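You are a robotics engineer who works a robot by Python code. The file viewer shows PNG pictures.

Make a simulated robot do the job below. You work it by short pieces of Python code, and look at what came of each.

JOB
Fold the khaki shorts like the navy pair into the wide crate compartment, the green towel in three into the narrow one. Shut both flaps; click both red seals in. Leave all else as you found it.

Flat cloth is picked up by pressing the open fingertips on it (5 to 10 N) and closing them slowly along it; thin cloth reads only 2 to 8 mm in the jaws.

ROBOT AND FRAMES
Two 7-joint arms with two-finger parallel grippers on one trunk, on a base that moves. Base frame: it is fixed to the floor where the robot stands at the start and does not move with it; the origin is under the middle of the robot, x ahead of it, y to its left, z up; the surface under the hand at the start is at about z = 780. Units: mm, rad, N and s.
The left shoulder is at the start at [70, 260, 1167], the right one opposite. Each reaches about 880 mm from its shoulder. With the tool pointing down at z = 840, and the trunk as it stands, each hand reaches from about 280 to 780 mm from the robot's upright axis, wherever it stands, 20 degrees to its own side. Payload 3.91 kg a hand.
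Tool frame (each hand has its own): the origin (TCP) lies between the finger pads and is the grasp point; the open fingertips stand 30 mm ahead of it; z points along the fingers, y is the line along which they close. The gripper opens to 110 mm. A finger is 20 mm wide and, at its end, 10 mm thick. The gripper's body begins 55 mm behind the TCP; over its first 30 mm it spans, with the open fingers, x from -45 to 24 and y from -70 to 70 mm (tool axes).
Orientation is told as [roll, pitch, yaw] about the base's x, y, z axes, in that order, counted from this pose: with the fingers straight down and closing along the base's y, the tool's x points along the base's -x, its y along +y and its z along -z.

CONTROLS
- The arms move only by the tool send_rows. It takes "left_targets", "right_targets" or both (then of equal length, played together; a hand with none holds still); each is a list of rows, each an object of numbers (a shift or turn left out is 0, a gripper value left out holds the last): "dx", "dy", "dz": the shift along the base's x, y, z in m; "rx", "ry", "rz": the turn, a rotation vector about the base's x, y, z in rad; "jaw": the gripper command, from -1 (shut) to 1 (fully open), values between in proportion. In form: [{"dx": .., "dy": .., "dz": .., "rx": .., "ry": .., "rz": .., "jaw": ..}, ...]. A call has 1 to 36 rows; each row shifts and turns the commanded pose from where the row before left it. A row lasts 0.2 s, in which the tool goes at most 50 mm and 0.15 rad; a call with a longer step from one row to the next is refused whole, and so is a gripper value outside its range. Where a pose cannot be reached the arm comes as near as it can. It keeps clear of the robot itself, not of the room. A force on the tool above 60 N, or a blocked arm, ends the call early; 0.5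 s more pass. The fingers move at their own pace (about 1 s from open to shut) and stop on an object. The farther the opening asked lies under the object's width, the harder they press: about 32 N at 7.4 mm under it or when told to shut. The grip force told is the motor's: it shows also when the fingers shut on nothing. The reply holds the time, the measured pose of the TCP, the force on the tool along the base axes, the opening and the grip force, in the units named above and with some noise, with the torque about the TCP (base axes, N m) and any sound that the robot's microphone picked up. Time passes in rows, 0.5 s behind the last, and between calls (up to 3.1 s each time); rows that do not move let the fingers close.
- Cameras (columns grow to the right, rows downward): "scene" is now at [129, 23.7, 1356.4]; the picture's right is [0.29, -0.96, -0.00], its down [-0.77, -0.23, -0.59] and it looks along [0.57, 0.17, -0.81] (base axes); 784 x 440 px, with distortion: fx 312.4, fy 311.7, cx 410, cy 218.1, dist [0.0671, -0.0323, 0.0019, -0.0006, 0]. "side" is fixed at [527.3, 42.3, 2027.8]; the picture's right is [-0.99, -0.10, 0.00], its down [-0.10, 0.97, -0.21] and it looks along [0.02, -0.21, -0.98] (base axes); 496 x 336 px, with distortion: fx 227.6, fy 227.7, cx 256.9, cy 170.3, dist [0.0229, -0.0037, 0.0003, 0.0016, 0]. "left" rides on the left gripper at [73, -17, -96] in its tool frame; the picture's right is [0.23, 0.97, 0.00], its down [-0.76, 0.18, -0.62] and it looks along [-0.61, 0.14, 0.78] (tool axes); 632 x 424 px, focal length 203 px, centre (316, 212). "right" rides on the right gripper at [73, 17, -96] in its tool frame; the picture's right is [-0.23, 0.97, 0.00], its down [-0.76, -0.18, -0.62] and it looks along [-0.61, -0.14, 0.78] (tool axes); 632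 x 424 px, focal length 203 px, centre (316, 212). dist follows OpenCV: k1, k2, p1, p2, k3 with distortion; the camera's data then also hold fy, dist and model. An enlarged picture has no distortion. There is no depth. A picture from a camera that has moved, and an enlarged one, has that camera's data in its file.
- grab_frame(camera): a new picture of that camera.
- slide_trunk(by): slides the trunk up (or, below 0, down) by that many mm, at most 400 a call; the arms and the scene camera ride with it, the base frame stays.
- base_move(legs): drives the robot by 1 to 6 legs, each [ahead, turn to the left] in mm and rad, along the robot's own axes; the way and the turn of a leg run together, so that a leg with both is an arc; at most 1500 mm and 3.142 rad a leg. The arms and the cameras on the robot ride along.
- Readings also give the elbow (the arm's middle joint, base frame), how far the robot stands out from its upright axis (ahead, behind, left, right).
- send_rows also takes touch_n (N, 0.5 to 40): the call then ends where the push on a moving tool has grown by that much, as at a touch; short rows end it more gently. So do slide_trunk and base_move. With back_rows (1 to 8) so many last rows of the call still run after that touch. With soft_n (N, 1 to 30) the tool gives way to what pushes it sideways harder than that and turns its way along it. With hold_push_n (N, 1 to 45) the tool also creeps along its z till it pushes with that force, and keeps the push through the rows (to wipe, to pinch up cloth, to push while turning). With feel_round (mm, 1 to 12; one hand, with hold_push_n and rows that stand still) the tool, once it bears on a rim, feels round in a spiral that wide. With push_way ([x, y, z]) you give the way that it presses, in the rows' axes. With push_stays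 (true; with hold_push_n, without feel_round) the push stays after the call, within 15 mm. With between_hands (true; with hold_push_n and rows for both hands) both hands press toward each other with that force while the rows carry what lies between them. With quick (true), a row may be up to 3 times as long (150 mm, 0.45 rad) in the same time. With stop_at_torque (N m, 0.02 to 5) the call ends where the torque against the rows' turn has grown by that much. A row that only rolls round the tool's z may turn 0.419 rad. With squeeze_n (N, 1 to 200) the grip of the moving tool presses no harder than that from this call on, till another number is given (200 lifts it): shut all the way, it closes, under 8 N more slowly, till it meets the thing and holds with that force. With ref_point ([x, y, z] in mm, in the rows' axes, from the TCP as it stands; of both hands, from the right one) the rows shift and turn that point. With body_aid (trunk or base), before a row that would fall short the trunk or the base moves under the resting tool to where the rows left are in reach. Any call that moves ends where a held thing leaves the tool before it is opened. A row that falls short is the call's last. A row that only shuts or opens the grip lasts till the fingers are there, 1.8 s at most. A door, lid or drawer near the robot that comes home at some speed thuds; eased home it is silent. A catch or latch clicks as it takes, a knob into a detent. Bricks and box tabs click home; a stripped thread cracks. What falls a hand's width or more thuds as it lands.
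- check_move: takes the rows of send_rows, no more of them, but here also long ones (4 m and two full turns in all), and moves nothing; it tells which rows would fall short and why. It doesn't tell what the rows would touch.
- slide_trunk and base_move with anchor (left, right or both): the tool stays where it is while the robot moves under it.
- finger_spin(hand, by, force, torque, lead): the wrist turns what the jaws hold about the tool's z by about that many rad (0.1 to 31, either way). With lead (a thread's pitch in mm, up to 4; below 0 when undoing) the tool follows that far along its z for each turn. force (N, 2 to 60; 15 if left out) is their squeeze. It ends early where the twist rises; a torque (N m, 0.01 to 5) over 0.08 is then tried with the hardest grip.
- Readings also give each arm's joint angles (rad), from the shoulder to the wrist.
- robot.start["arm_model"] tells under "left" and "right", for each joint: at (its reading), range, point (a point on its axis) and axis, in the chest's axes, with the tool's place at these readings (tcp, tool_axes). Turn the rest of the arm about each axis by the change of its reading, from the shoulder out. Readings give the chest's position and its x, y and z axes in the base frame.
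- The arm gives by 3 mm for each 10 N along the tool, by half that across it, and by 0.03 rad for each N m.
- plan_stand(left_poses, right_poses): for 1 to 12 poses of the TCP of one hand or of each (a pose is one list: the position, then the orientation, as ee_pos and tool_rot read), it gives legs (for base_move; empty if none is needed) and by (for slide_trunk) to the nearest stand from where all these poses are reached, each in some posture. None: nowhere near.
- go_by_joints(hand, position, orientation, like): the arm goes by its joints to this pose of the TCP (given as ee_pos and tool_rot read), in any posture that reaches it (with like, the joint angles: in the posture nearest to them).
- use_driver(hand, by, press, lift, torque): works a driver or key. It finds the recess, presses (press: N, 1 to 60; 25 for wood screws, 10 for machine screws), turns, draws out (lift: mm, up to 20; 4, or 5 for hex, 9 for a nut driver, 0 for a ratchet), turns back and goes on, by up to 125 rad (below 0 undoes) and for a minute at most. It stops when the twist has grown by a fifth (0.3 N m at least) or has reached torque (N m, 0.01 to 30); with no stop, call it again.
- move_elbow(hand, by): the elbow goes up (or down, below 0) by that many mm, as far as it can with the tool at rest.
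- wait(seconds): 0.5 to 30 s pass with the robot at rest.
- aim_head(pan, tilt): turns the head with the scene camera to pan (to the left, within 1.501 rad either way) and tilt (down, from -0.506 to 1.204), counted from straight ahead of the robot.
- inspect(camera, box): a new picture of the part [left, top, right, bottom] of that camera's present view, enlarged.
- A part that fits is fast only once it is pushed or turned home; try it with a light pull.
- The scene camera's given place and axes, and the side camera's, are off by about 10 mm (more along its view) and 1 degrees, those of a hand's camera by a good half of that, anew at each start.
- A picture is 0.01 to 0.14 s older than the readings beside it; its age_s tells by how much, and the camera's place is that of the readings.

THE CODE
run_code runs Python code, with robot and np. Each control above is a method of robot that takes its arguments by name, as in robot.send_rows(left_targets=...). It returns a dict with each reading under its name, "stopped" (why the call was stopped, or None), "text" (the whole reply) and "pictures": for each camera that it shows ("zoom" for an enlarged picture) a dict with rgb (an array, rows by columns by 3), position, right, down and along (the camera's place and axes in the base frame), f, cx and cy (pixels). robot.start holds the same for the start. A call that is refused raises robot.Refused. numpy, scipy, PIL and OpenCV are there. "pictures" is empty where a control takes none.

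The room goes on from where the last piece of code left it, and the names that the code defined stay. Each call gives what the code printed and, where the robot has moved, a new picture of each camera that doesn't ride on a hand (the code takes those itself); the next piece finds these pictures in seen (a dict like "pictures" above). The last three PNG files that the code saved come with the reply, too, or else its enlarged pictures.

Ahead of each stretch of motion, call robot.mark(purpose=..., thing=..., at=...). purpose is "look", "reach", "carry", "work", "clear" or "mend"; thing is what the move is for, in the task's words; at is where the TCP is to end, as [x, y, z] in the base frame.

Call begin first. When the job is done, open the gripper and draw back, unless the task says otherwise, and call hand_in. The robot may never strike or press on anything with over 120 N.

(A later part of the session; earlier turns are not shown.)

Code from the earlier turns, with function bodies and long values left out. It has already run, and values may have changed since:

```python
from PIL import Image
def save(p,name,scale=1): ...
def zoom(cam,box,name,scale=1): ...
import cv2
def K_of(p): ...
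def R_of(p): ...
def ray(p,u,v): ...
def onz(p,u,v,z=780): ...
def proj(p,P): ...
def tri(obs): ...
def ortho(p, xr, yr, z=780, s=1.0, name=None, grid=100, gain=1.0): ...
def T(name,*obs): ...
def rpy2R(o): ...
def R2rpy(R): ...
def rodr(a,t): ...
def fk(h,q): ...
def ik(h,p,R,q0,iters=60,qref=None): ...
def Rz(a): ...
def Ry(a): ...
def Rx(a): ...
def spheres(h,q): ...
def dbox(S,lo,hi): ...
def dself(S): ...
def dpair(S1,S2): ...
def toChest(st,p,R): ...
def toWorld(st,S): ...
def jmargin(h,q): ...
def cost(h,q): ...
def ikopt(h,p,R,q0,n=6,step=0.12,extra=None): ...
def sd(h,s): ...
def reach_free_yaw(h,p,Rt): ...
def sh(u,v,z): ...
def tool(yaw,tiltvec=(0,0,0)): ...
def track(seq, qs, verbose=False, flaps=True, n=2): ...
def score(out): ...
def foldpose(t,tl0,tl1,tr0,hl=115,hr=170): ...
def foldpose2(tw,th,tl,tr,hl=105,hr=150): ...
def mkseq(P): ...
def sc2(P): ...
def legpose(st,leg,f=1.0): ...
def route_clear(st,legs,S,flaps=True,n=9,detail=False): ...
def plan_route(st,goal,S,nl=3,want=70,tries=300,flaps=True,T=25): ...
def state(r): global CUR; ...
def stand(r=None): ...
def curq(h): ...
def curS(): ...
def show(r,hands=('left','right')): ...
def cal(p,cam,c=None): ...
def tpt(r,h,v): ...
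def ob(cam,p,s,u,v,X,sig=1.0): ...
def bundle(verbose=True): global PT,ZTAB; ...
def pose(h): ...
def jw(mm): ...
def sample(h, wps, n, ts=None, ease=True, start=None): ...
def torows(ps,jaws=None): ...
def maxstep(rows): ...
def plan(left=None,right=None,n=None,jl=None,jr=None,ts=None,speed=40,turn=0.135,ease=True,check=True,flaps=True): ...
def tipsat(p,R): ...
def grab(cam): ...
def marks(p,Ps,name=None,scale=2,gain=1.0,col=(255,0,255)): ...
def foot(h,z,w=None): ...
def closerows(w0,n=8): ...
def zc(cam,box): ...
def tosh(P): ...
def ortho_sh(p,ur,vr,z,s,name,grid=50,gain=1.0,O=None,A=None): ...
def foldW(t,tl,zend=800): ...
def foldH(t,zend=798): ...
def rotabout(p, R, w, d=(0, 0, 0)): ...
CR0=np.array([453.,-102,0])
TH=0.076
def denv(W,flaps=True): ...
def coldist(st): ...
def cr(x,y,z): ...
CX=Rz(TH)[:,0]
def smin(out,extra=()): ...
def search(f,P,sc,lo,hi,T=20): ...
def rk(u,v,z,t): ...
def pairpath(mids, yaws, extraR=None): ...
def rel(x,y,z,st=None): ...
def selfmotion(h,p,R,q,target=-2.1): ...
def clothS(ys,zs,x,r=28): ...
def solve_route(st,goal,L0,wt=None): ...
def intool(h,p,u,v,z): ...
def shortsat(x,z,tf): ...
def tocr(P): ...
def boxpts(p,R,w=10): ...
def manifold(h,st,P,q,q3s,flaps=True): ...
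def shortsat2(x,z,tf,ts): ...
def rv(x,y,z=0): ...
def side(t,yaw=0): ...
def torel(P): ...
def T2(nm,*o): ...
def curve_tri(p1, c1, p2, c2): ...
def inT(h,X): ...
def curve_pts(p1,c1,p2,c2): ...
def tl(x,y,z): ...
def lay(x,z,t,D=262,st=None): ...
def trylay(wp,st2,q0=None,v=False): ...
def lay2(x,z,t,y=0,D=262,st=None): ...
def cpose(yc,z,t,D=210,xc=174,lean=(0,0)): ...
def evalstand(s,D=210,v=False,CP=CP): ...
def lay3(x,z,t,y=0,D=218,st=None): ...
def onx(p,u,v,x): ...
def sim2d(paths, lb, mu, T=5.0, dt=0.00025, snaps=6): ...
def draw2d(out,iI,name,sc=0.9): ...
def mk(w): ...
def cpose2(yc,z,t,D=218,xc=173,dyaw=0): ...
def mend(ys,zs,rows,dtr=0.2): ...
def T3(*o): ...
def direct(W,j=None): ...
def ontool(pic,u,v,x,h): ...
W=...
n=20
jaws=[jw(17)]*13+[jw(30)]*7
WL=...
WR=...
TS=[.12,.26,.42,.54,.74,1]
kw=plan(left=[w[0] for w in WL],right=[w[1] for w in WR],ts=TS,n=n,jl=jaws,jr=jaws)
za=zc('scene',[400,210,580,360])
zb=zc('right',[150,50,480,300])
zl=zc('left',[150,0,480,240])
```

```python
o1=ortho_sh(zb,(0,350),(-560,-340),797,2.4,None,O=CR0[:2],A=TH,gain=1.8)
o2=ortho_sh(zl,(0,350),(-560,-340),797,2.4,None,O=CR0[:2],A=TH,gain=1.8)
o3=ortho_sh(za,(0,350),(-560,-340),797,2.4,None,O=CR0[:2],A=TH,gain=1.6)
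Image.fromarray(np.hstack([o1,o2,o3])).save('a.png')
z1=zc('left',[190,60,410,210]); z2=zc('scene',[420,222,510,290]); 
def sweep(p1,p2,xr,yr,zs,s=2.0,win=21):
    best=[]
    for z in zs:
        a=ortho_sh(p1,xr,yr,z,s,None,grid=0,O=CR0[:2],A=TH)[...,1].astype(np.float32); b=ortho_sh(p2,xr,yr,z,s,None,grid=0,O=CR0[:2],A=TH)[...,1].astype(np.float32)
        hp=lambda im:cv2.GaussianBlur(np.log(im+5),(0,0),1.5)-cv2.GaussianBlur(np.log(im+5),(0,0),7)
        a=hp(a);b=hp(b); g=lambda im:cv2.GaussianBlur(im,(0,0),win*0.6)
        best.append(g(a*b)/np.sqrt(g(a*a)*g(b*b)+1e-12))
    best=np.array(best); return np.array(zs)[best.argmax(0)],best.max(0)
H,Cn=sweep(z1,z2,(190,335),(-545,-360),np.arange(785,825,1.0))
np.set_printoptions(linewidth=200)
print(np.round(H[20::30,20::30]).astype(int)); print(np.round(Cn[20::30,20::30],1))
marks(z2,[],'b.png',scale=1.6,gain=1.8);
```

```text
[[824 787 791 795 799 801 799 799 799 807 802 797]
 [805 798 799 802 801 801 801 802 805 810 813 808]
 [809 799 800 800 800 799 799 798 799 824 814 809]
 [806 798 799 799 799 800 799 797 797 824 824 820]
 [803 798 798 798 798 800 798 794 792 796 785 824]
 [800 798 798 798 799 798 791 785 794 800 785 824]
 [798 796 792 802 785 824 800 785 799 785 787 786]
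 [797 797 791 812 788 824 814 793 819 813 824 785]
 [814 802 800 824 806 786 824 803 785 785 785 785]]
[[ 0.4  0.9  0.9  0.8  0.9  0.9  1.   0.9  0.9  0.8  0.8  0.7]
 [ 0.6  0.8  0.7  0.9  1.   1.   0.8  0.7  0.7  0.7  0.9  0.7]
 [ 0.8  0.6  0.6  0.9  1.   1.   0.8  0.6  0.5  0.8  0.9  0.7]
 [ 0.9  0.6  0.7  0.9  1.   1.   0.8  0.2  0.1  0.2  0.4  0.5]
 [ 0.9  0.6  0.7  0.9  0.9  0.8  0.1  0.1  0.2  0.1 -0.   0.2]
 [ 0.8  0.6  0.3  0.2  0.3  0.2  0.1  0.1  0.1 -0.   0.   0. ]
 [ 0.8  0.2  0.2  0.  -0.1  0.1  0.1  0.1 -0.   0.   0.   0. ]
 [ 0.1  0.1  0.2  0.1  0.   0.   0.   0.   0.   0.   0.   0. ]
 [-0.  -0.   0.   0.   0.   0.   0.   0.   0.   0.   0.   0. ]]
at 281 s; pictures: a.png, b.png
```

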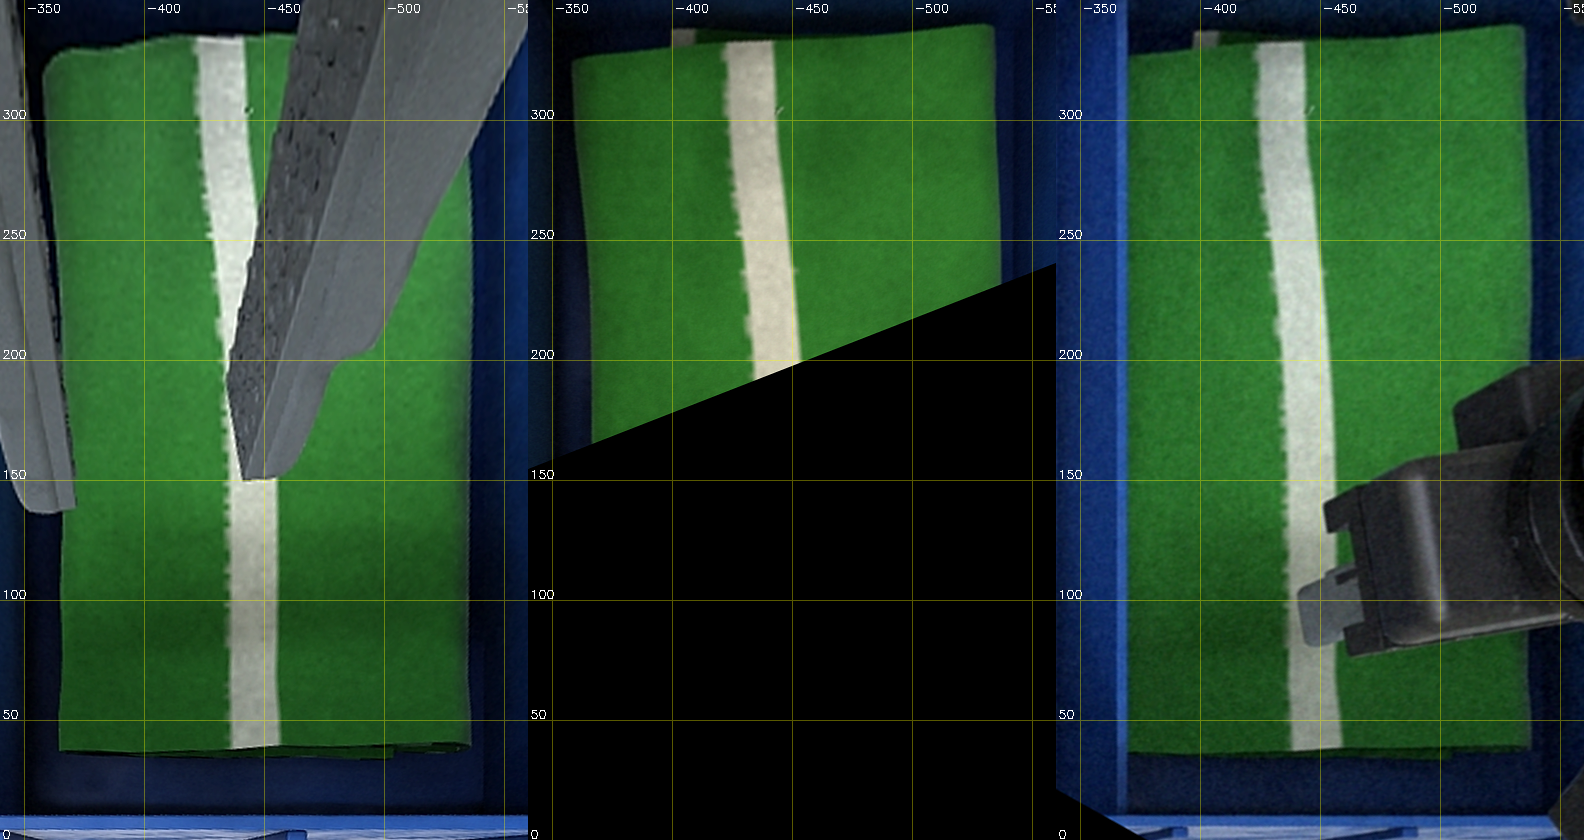

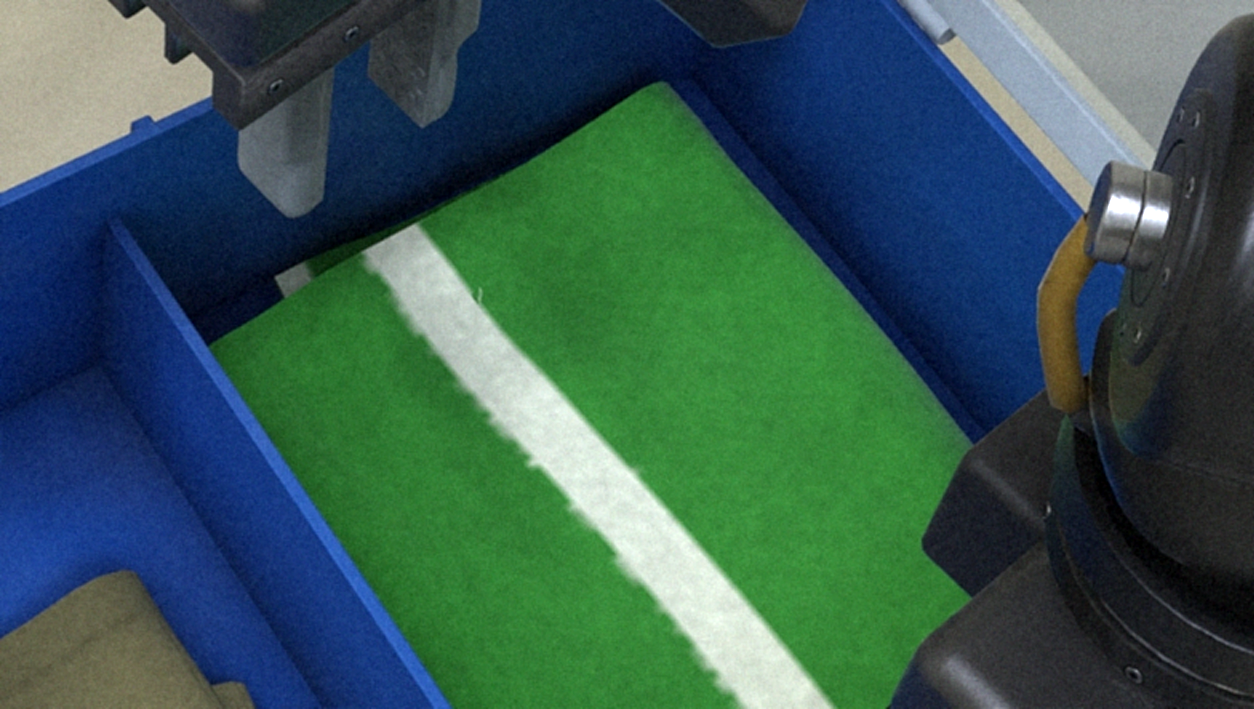

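```python
zs=zc('side',[185,30,295,130]); z3=zc('scene',[470,110,690,330]); z4=zc('scene',[150,230,350,440])
marks(zs,[],'a.png',scale=2.5,gain=1.2);marks(z3,[],'b.png',scale=2,gain=1.3);marks(z4,[],'c.png',scale=2,gain=1.3);
print({k:np.round(tocr(v),1) for k,v in PT.items()} if isinstance(PT,dict) else PT)
```

```text
{'crateFL': array([345.8,  -1. , 780.5]), 'crotch': array([204.1, 456.4, 782.7]), 'flapLN': array([  -0.3,   96.6, 1152.4]), 'hemL': array([ -4.3, 759.4, 783.7]), 'hemLi': array([ 15.8, 477.6, 783. ]), 'hemR': array([ 38.7, 128.1, 784.1]), 'hemRi': array([ 20.3, 409.4, 782.2]), 'holdNL': array([ 17.9, 108.1, 804.4]), 'holeF': array([ 356.8, -277.4,  892.4]), 'holeN': array([  -9.5, -277.4,  892.9]), 'rimFL': array([346.9,  -2. , 887.2]), 'rimFR': array([ 346.4, -552.5,  888.2]), 'rimNL': array([  0.3,  -1.6, 888.6]), 'rimNR': array([  -0.4, -551.9,  889.4]), 'sealF': array([106.8,  84. , 829. ]), 'sealN': array([ 46.7,  84.8, 829.3]), 'seamW': array([452.2, 473.7, 784.3]), 'wbL': array([443.4, 670.7, 785.3]), 'wbR': array([471.3, 277.7, 785.3])}
at 281 s; pictures: a.png, b.png, c.png
```

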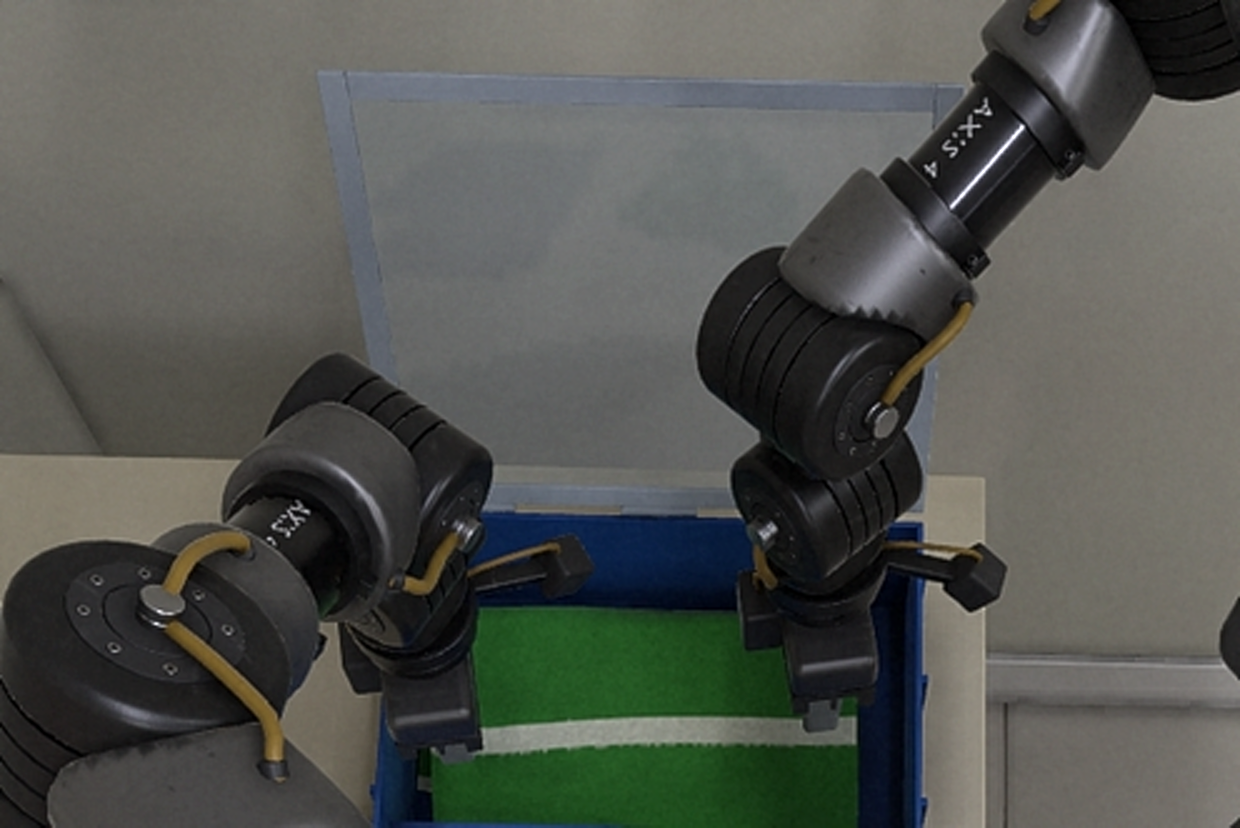

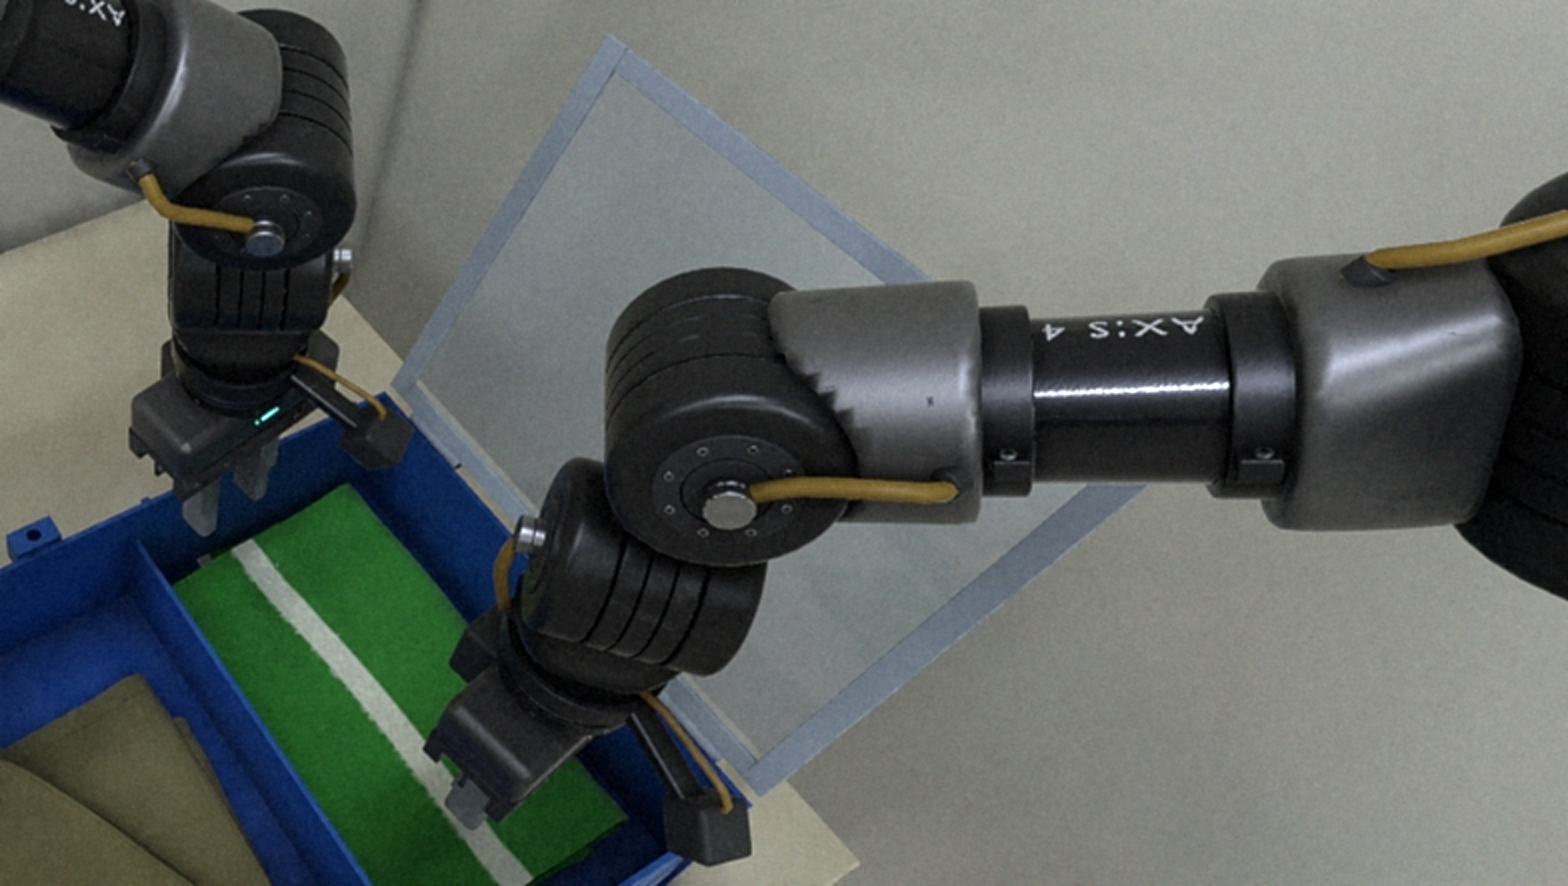

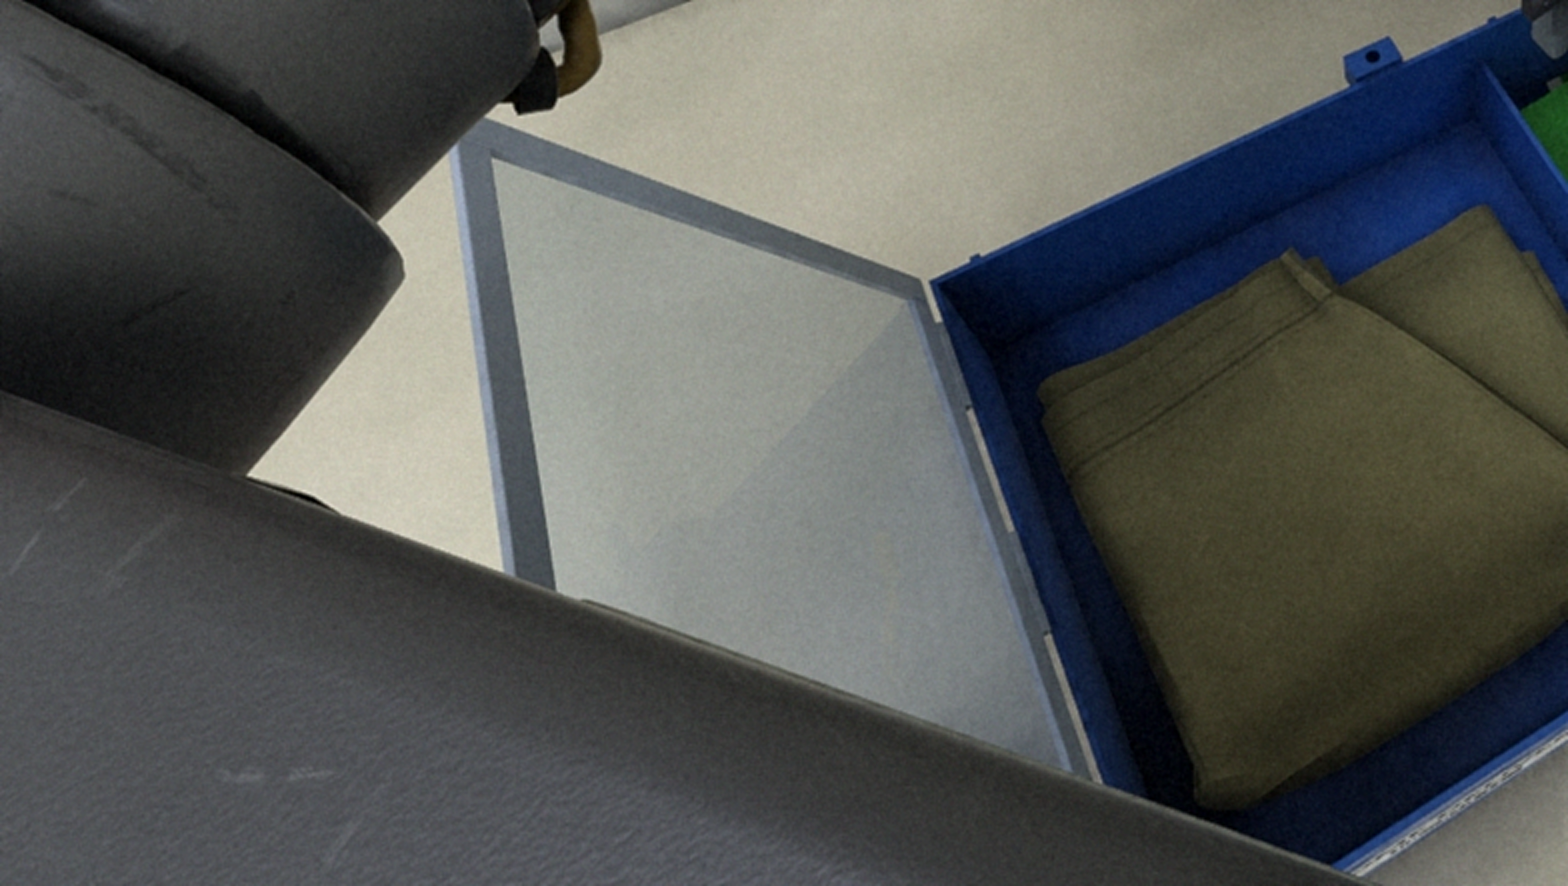

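```python
def onxc(p,u,v,x):
    w=ray(p,u,v); o=np.array(p['position'],float); return np.round(tocr(o+w*(x-tocr(o)[0])/(w@CX)),1)
print('R far top',T3((zs,318/2.5,71/2.5),(z3,304,16.5)),onxc(z3,304,16.5,347))
print('R far bottom',onxc(z3,391/2,386/2,347),'R near bottom',onxc(z3,745/2,778/2,0),onxc(z3,759/2,796/2,0),'R near edge',onxc(z3,1148/2,487/2,0))
print('L far bottom',onxc(z4,921/2,279/2,347),'L far edge',onxc(z4,487/2,119/2,347))
pr=grab('right');pl=grab('left')
marks(pr,[],'a.png',scale=2,gain=1.4);marks(pl,[],'b.png',scale=2,gain=1.4)
z5=zc('right',[60,80,240,330]); marks(z5,[],'c.png',scale=2,gain=1.4);
```

```text
R far top (array([ 345., -651., 1154.]), array([0.5, 0.5])) [ 347.  -653.  1151.7]
R far bottom [ 347.  -560.3  889.3] R near bottom [   0.  -470.8 1026.2] [   0.  -552.1  902.8] R near edge [  -0.  -658.3 1131.5]
L far bottom [347.   -0.3 893.8] L far edge [ 347.    88.7 1139.3]
at 281 s; pictures: a.png, b.png, c.png
```

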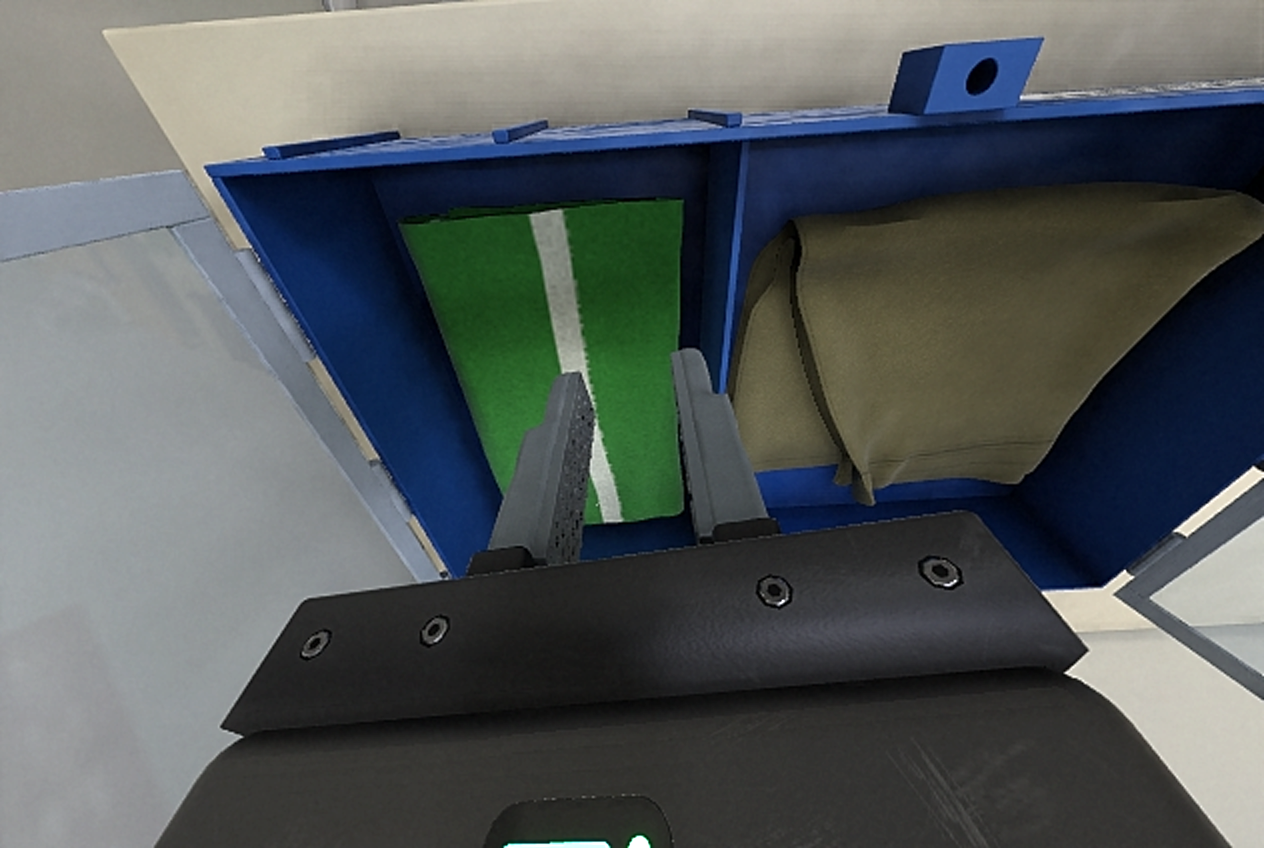

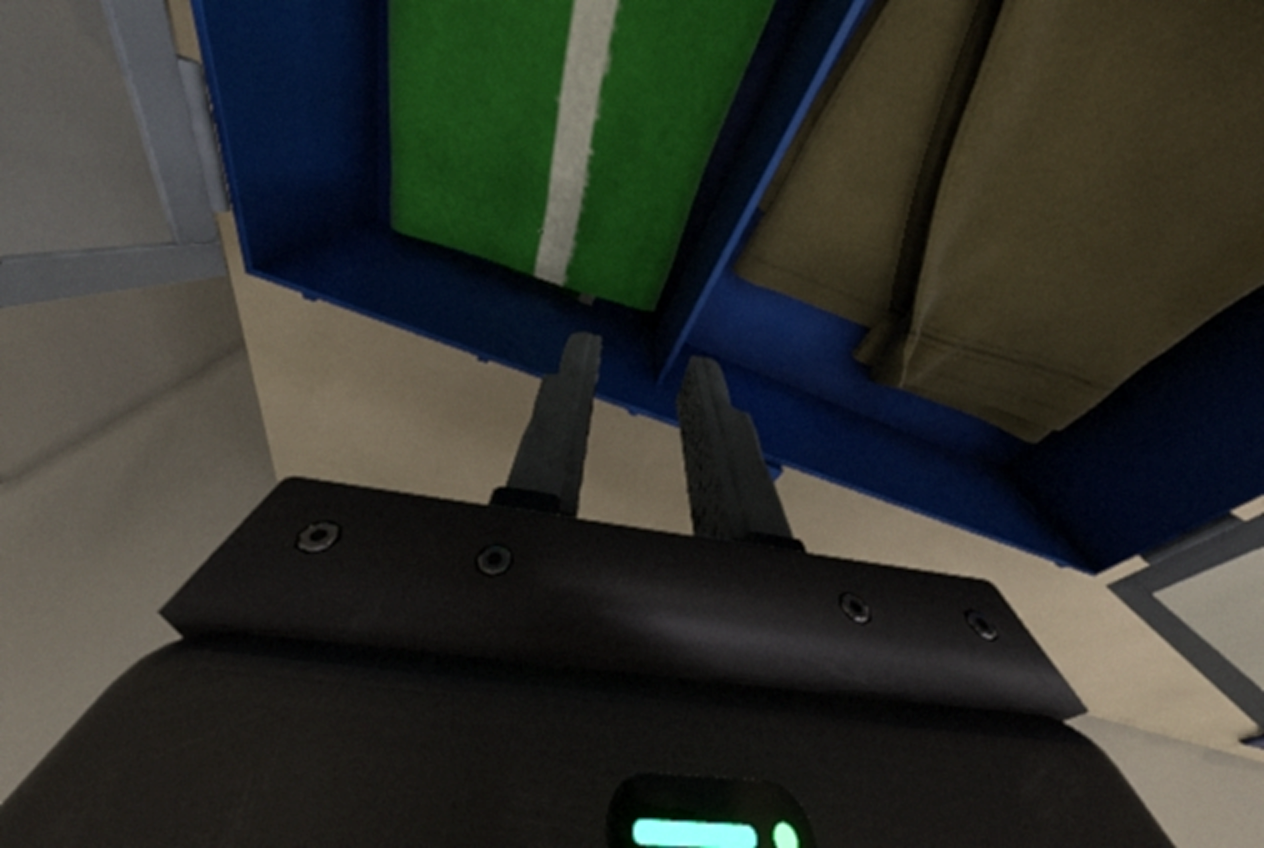

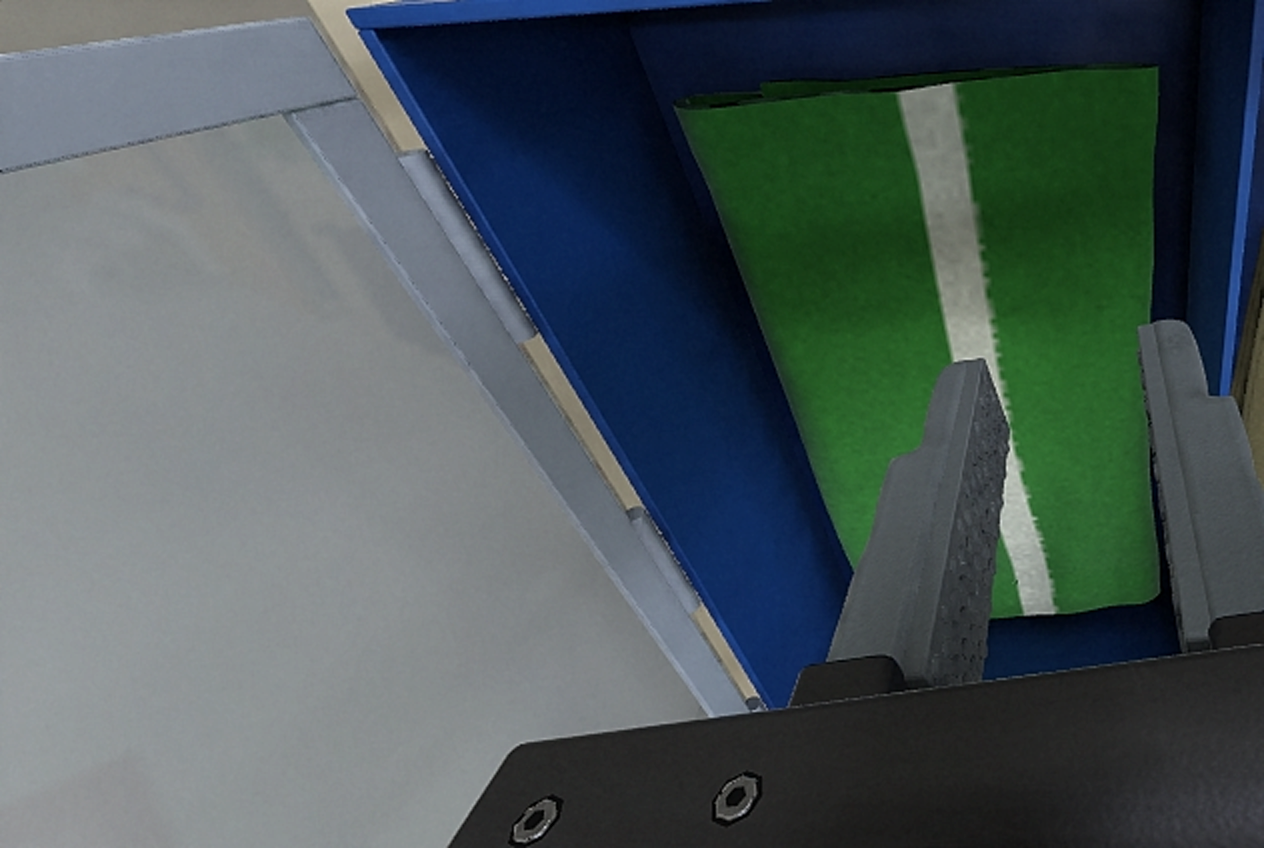

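```python
HY={'left':1.5,'right':-555.5}; HZ=890.5; SG={'left':1,'right':-1}
def fpose(h,phi,rho=165,p=0.6,s=16,ye=0,w=24,rollcap=1.0):
    # phi: flap's angle from shut; E: point of its near edge (mid-thickness); ye: E's offset toward the outer/upper finger
    sg=SG[h]; e=np.array([0,-sg*np.cos(phi),np.sin(phi)]); n=np.array([0,sg*np.sin(phi),np.cos(phi)])
    E=np.array([0,HY[h],HZ])+rho*e; d=np.array([np.cos(p),0,-np.sin(p)])
    c=n-d*(n@d); c/=np.linalg.norm(c); x=np.cross(c,d); y=c
    if x@e<0: x=-x;y=-c
    R=Rz(TH)@np.c_[x,y,d]; P=E-d*(30-s)-c*ye
    return cr(*P),R
def flapstand(X,z=1400,dy=0): c=cr(-X,-277+dy,0); return (c[0],c[1],TH,z)
PH=[1.925,1.7,1.45,1.2,0.95,0.7,0.45,0.25,0.1]
qn={'left':np.array([1.2,.3,-1.9,1.8,-1.1,-.5,0.]),'right':np.array([1.2,.3,-1.9,1.8,-1.1,-.5,0.])}
for z in (1400,1300):
  for p in (0.45,0.6,0.8):
    for X in (500,560,620):
        s_=flapstand(X,z); seq=[(s_,{h:fpose(h,PH[0],p=p) for h in qn})]*3+[(s_,{h:fpose(h,f,p=p) for h in qn}) for f in PH]
        out,qs=track(seq,qn,flaps=False,n=3); out=out[3:]
        print(z,p,X,'e%.0f jm%.2f self%.0f pair%.0f'%(max(r['left']['e'] for r in out),min(r['left']['jm'] for r in out),min(r['left']['self'] for r in out),min(r['pair'] for r in out)),np.round(out[0]['left']['q'],1),np.round(out[-1]['left']['q'],1))
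```

```text
1400 0.45 500 e10 jm0.04 self45 pair31 [ 1.5  0.5 -2.5  2.2 -1.4 -1.8  1. ] [ 1.1  0.1 -2.3  1.7 -1.  -1.6 -1.3]
1400 0.45 560 e8 jm0.04 self56 pair31 [ 1.1  1.  -2.1  2.   0.8 -0.9 -1.7] [ 1.1  0.2 -2.5  1.5  0.9 -1.4 -3. ]
1400 0.45 620 e0 jm0.22 self59 pair31 [ 1.3  0.9 -2.1  1.9  0.5 -0.9 -1.3] [ 1.1  0.2 -2.3  1.4  0.5 -1.2 -2.7]
1400 0.6 500 e27 jm0.04 self54 pair32 [ 1.1  1.1 -2.1  2.2  0.7 -1.1 -1.7] [ 1.2  0.1 -2.3  1.8 -0.8 -1.5 -1.5]
1400 0.6 560 e0 jm0.29 self66 pair32 [ 1.2  1.  -2.   2.1  0.2 -1.  -1.3] [ 1.1  0.3 -2.3  1.6  0.2 -1.3 -2.6]
1400 0.6 620 e0 jm0.41 self66 pair32 [ 1.3  1.  -2.   1.9  0.  -0.9 -1. ] [ 1.1  0.3 -2.1  1.5  0.1 -1.1 -2.6]
1400 0.8 500 e0 jm0.17 self59 pair33 [ 0.5  1.  -0.7  2.2 -1.  -1.  -0.9] [ 1.2  0.2 -2.1  1.8 -0.8 -1.3 -1.6]
1400 0.8 560 e0 jm0.44 self66 pair33 [ 1.3  1.  -1.9  2.  -0.5 -0.9 -0.7] [ 1.2  0.3 -2.1  1.6 -0.6 -1.1 -1.9]
1400 0.8 620 e0 jm0.48 self65 pair33 [ 1.4  0.9 -1.9  1.8 -0.5 -0.8 -0.7] [ 1.2  0.3 -2.1  1.4 -0.5 -0.9 -2.1]
1300 0.45 500 e2 jm0.04 self70 pair31 [ 1.8  0.6 -2.5  2.5 -1.4 -1.6  0.9] [ 1.2  0.3 -2.1  2.  -0.5 -1.7 -2. ]
1300 0.45 560 e1 jm0.22 self66 pair32 [ 1.4  1.1 -2.1  2.3  0.4 -1.1 -1.4] [ 1.3  0.3 -2.1  1.9 -0.9 -1.5 -1.6]
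1300 0.45 620 e0 jm0.28 self70 pair31 [ 1.3  1.1 -1.8  2.1 -0.  -1.  -1.1] [ 1.4  0.3 -2.3  1.7 -0.1 -1.3 -2.3]
1300 0.6 500 e31 jm0.04 self34 pair28 [ 1.6  1.2 -2.1  2.4 -0.4 -1.1 -0.7] [ 1.5 -0.2 -2.5  2.  -1.4 -1.1 -0.5]
1300 0.6 560 e0 jm0.08 self50 pair32 [ 0.8  1.  -0.8  2.2 -1.  -1.  -0.7] [ 1.4  0.1 -2.1  1.8 -1.3 -1.3 -1.2]
1300 0.6 620 e0 jm0.44 self70 pair32 [ 1.5  1.  -1.7  2.  -0.6 -0.9 -0.7] [ 1.4  0.3 -2.1  1.7 -0.6 -1.2 -1.9]
1300 0.8 500 e0 jm0.06 self44 pair33 [ 1.8  1.  -2.1  2.4 -1.  -0.9 -0.1] [ 1.5 -0.  -2.3  2.  -1.4 -1.  -0.7]
1300 0.8 560 e0 jm0.29 self62 pair33 [ 1.6  1.  -1.8  2.2 -1.  -0.8 -0.3] [ 1.5  0.2 -2.1  1.9 -1.1 -1.  -1.3]
1300 0.8 620 e0 jm0.44 self69 pair33 [ 1.6  0.9 -1.8  2.  -0.9 -0.7 -0.5] [ 1.5  0.3 -2.1  1.7 -0.9 -0.9 -1.7]
at 281 s; pictures: none, as the robot has not moved
```

```python
def fsched(phi):
    f=np.clip((1.925-phi)/(1.925-0.3),0,1); f=f*f*(3-2*f)
    return dict(rho=230-(230-168)*f,p=0.65+0.13*f,s=20)
def flapstand(X,dy=0,hd=0,z=1400): c=cr(-X,-277+dy,0); return (c[0],c[1],TH+hd,z)
qn={'left':np.array([1.4,.6,-2.0,1.9,-1.0,-.6,-0.4]),'right':np.array([1.4,.6,-2.0,1.9,-1.0,-.6,-0.4])}
print({k:CUR[k] for k in CUR if 'elbow' in k or 'out' in k})
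res=[]
for hd in (0,-0.15,-0.3):
  for dy in (40,100,160):
    for X in (520,580):
        s_=flapstand(X,dy,hd); seq=[(s_,{h:fpose(h,PH[0],**fsched(PH[0])) for h in qn})]*3+[(s_,{h:fpose(h,f,**fsched(f)) for h in qn}) for f in PH]
        out,qs=track(seq,qn,flaps=False,n=3); out=out[3:]
        wl=min((tocr(S_[:3])[1]+830-S_[3]) for r in out for S_ in toWorld(s_,spheres('right',r['right']['q'])))
        print(hd,dy,X,'wall%.0f'%wl,' | '.join('e%.0f jm%.2f self%.0f'%(max(r[h]['e'] for r in out),min(r[h]['jm'] for r in out),min(r[h]['self'] for r in out)) for h in qn),'pair%.0f'%min(r['pair'] for r in out),np.round(out[0]['right']['q'],1),np.round(out[0]['left']['q'],1))
```

```text
{'left_elbow': [793.0, -246.0, 1374.0], 'right_elbow': [416.9, -661.0, 1347.0], "left joints allow a turn about the tool's z of": [0.698, -5.76], "right joints allow a turn about the tool's z of": [0.873, -5.236], 'stands out': [620.0, 280.0, 330.0, 390.0]}
0 40 520 wall-76 e0 jm0.07 self50 | e0 jm0.20 self76 pair27 [ 0.5  1.3 -0.8  2.2 -0.5 -0.9 -1.1] [ 0.7  1.  -0.8  2.3 -1.  -1.1 -0.7]
0 40 580 wall-64 e0 jm0.18 self57 | e0 jm0.41 self75 pair27 [ 1.4  1.2 -1.9  2.  -0.3 -0.8 -0.9] [ 0.7  0.9 -0.8  2.1 -0.9 -1.1 -1. ]
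0 100 520 wall-32 e0 jm0.04 self37 | e0 jm0.25 self93 pair27 [ 0.5  1.4 -0.8  2.1 -0.3 -0.7 -1.2] [ 1.7  0.6 -2.3  2.3 -1.1 -1.2  0.4]
0 100 580 wall-19 e0 jm0.19 self43 | e0 jm0.43 self89 pair27 [ 1.4  1.3 -1.9  2.  -0.2 -0.6 -1.1] [ 1.1  0.8 -1.4  2.1 -1.  -1.1 -0.5]
0 160 520 wall21 e0 jm0.04 self22 | e0 jm0.19 self105 pair27 [ 1.4  1.5 -1.9  2.  -0.1 -0.5 -1.2] [ 1.8  0.1 -2.5  2.3 -1.4 -1.1  1.2]
0 160 580 wall32 e0 jm0.20 self26 | e0 jm0.42 self100 pair27 [ 1.5  1.4 -1.9  1.8 -0.2 -0.4 -1.1] [ 1.7  0.4 -2.2  2.1 -1.  -1.1  0.3]
-0.15 40 520 wall-53 e0 jm0.06 self77 | e0 jm0.32 self64 pair27 [ 0.6  1.  -0.8  2.1 -0.7 -0.9 -1.2] [ 1.4  1.3 -2.1  2.4  0.  -1.2 -1.1]
-0.15 40 580 wall-55 e0 jm0.21 self68 | e0 jm0.48 self60 pair27 [ 1.5  1.  -1.9  1.9 -0.4 -0.7 -0.9] [ 0.6  1.2 -0.8  2.2 -0.7 -1.1 -0.9]
-0.15 100 520 wall-32 e0 jm0.08 self61 | e0 jm0.36 self80 pair27 [ 1.4  1.2 -1.9  2.  -0.2 -0.7 -1.1] [ 1.3  1.1 -2.1  2.4  0.5 -1.4 -1.5]
-0.15 100 580 wall-13 e0 jm0.16 self55 | e0 jm0.45 self73 pair27 [ 1.5  1.1 -1.9  1.8 -0.3 -0.6 -1. ] [ 1.3  1.  -1.6  2.2 -1.  -1.2 -0.3]
-0.15 160 520 wall20 e28 jm0.04 self24 | e0 jm0.38 self90 pair27 [ 1.4  1.3 -1.9  1.9 -0.2 -0.5 -1.2] [ 1.8  0.3 -2.5  2.4 -1.4 -1.2  1.2]
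-0.15 160 580 wall36 e0 jm0.11 self40 | e0 jm0.44 self85 pair27 [ 1.5  1.1 -1.9  1.7 -0.3 -0.4 -1.1] [ 1.8  0.5 -2.4  2.2 -1.2 -1.1  0.7]
-0.3 40 520 wall-64 e18 jm0.04 self86 | e0 jm0.47 self51 pair27 [ 1.4  0.8 -1.9  2.  -0.4 -0.8 -0.9] [-0.2  1.5 -0.7  2.5  0.5 -1.1 -1.6]
-0.3 40 580 wall-40 e0 jm0.04 self76 | e0 jm0.43 self45 pair27 [ 1.5  0.7 -1.8  1.8 -0.4 -0.7 -0.9] [ 1.3  1.5 -1.9  2.3 -0.1 -1.1 -1. ]
-0.3 100 520 wall-22 e19 jm0.04 self76 | e0 jm0.47 self64 pair27 [ 1.4  1.  -1.9  1.9 -0.3 -0.6 -1. ] [-0.1  1.2 -0.4  2.5  0.  -1.3 -1.5]
-0.3 100 580 wall1 e8 jm0.04 self60 | e0 jm0.46 self57 pair27 [ 1.5  0.8 -1.8  1.7 -0.3 -0.5 -1. ] [ 1.6  1.2 -2.1  2.4 -0.7 -1.2 -0.3]
-0.3 160 520 wall28 e108 jm0.04 self29 | e0 jm0.38 self76 pair27 [ 1.4  1.  -1.9  1.8 -0.3 -0.4 -1.1] [ 1.7  0.5 -2.5  2.5 -1.4 -1.2  1.5]
-0.3 160 580 wall49 e13 jm0.04 self49 | e0 jm0.44 self67 pair27 [ 1.5  0.9 -1.8  1.6 -0.3 -0.4 -1.1] [ 1.8  0.5 -2.5  2.3 -1.4 -1.2  1.1]
at 281 s; pictures: none, as the robot has not moved
```

```python
def fpose2(h,phi,rho=165,p=0.6,s=16,ye=0,far=False,camout=True):
    sg=SG[h]; e=np.array([0,-sg*np.cos(phi),np.sin(phi)]); n=np.array([0,sg*np.sin(phi),np.cos(phi)])
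    E=np.array([347. if far else 0,HY[h],HZ])+rho*e; d=np.array([np.cos(p)*(-1 if far else 1),0,-np.sin(p)])
    c=n-d*(n@d); c/=np.linalg.norm(c); x=np.cross(c,d); y=c
    if (x@e<0)==camout: x=-x;y=-c
    R=Rz(TH)@np.c_[x,y,d]; P=E-d*(30-s)-c*ye
    return cr(*P),R
st=stand(); qc={h:curq(h) for h in ('left','right')}
def approach(h,goal,n=6,via=None):
    return sample(h,([via] if via else [])+[goal],n,ease=False)[1:]
for camout in (True,False):
  for p in (0.65,0.8):
    g=[fpose2('right',f,rho=225,p=p,s=20,camout=camout) for f in PH]
    seq=[(st,{'right':w}) for w in approach('right',g[0],8)+g]
    out,qs=track(seq,{'right':qc['right']},flaps=False,n=2); o=out[8:]
    print('R',camout,p,'e%.0f/%.0f jm%.2f self%.0f'%(max(r['right']['e'] for r in out[:8]),max(r['right']['e'] for r in o),min(r['right']['jm'] for r in o),min(r['right']['self'] for r in o)),np.round(o[0]['right']['q'],1),np.round(o[-1]['right']['q'],1))
for camout in (True,False):
  for p in (0.8,1.0,1.15):
    g=[fpose2('left',f,rho=235,p=p,s=20,far=True,camout=camout) for f in PH]
    seq=[(st,{'left':w}) for w in approach('left',g[0],8)+g]
    out,qs=track(seq,{'left':qc['left']},flaps=False,n=2); o=out[8:]
    print('L',camout,p,'e%.0f/%.0f jm%.2f self%.0f'%(max(r['left']['e'] for r in out[:8]),max(r['left']['e'] for r in o),min(r['left']['jm'] for r in o),min(r['left']['self'] for r in o)),np.round(o[0]['left']['q'],1),np.round(o[-1]['left']['q'],1))
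print([ (j['range']) for j in robot.start['arm_model']['left']['joints']] if 'joints' in robot.start['arm_model']['left'] else robot.start['arm_model']['left'].keys())
```

```text
R True 0.65 e0/418 jm0.04 self26 [ 1.2  1.2 -1.6  1.9 -0.3 -0.  -1.6] [-0.   0.   0.4  2.5 -1.4 -0.6 -3. ]
R True 0.8 e0/230 jm0.04 self54 [ 1.3  1.2 -1.6  1.9 -0.6 -0.1 -1.5] [-0.1  0.3 -0.   2.4 -1.4 -0.8 -3. ]
R False 0.65 e0/0 jm0.08 self97 [ 1.5  1.2 -1.9  1.9 -0.2 -0.   1.6] [ 0.5  0.8 -1.9  2.1  0.6 -0.6 -0.9]
R False 0.8 e0/0 jm0.06 self96 [ 1.6  1.2 -2.   1.9 -0.4 -0.1  1.7] [ 0.7  0.7 -2.1  2.1  0.5 -0.8 -0.7]
L True 0.8 e135/135 jm0.04 self66 [ 2.2  1.2 -2.5  2.3 -1.   0.6 -3. ] [ 1.3  0.3 -2.2  0.7 -1.   1.  -2. ]
L True 1.0 e96/96 jm0.04 self78 [ 2.2  1.2 -2.5  2.3 -1.1  0.4 -3. ] [ 1.3  0.4 -2.   1.  -1.   0.6 -1.8]
L True 1.15 e64/64 jm0.04 self82 [ 2.3  1.3 -2.5  2.4 -1.2  0.3 -3. ] [ 1.3  0.4 -2.   1.2 -1.   0.4 -1.8]
L False 0.8 e0/0 jm0.11 self65 [ 1.9  1.3 -2.3  1.9 -1.4  0.7 -0.5] [ 1.3  0.3 -2.2  0.7 -1.   1.   1.2]
L False 1.0 e0/0 jm0.10 self78 [ 1.9  1.4 -2.2  2.1 -1.4  0.5 -0.3] [ 1.3  0.4 -2.   1.  -1.   0.6  1.3]
L False 1.15 e0/0 jm0.10 self82 [ 2.   1.4 -2.2  2.2 -1.4  0.4 -0.2] [ 1.3  0.4 -2.   1.2 -1.   0.4  1.4]
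dict_keys(['at', 'range', 'point', 'axis', 'slides', 'tcp', 'tool_axes'])
at 281 s; pictures: none, as the robot has not moved
```

```python
FAR={'left':True,'right':False}; PP={'left':0.92,'right':0.8}; WF=34; RHO=225
def fp(h,phi,s=20,ye=0,rho=RHO): return fpose2(h,phi,rho=rho,p=PP[h],s=s,ye=ye,far=FAR[h],camout=False)
def boxp(lo,hi,n=5): 
    g=[np.linspace(a,b,max(2,int((b-a)/n)+1)) for a,b in zip(lo,hi)]; return np.array(np.meshgrid(*g)).reshape(3,-1).T
def handpts(h,w):
    sy=-17 if h=='left' else 17
    f=np.vstack([boxp((-10,w/2,3),(10,w/2+10.5,30),2),boxp((-10,w/2,-54),(10,w/2+16,3),4)])
    return dict(fp=f,fm=f*[1,-1,1],body=np.vstack([boxp((-25,-56,-88),(24,56,-54)),boxp((-46,-32,-135),(24,32,-55)),boxp((-44,-44,-230),(44,44,-88),10)]),cam=boxp((50,sy-22,-125),(98,sy+22,-78)))
def dflap(h,phi,P):
    sg=SG[h]; e=np.array([0,-sg*np.cos(phi),np.sin(phi)]); n=np.array([0,sg*np.sin(phi),np.cos(phi)])
    C=(P-CR0)@Rz(TH)-np.array([0,HY[h],HZ]); L=np.c_[C[:,0],C@e,C@n]
    d=np.maximum(np.maximum(np.array([0,3,-2.2])-L,L-np.array([347,279,2.2])),0); return np.linalg.norm(d,axis=1).min()
for h in ('left','right'):
    HP=handpts(h,WF)
    for phi in PH:
        p,R=fp(h,phi); W_={k:v@R.T+p for k,v in HP.items()}
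        fs=np.arange(phi-.2,phi+.2,.005); ok=np.array([min(dflap(h,f,W_['fp']),dflap(h,f,W_['fm']))>0.3 for f in fs])
        i=np.argmin(abs(fs-phi)); a=i;b=i
        while a>0 and ok[a-1]: a-=1
        while b<len(fs)-1 and ok[b+1]: b+=1
        print(h,phi,ok[i],np.round([fs[a]-phi,fs[b]-phi],3),{k:round(min(dflap(h,f,W_[k]) for f in (fs[a],fs[b]))) for k in ('body','cam')})
```

```text
left 1.925 True [-0.  0.] {'body': 22, 'cam': 93}
left 1.7 True [-0.1  0.1] {'body': 21, 'cam': 93}
left 1.45 True [-0.1  0.1] {'body': 21, 'cam': 92}
left 1.2 True [-0.  0.] {'body': 22, 'cam': 93}
left 0.95 True [-0.  0.] {'body': 27, 'cam': 96}
left 0.7 False [-0. -0.] {'body': 36, 'cam': 100}
left 0.45 False [0. 0.] {'body': 45, 'cam': 99}
left 0.25 False [-0. -0.] {'body': 53, 'cam': 95}
left 0.1 False [0. 0.] {'body': 59, 'cam': 90}
right 1.925 True [-0.   0.1] {'body': 26, 'cam': 96}
right 1.7 True [-0.1  0.1] {'body': 25, 'cam': 96}
right 1.45 True [-0.1  0.1] {'body': 26, 'cam': 97}
right 1.2 True [-0.1  0. ] {'body': 26, 'cam': 96}
right 0.95 True [-0.1  0. ] {'body': 30, 'cam': 98}
right 0.7 True [-0.1 -0. ] {'body': 39, 'cam': 100}
right 0.45 False [0. 0.] {'body': 47, 'cam': 98}
right 0.25 False [-0. -0.] {'body': 54, 'cam': 94}
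right 0.1 False [0. 0.] {'body': 60, 'cam': 90}
at 281 s; pictures: none, as the robot has not moved
```

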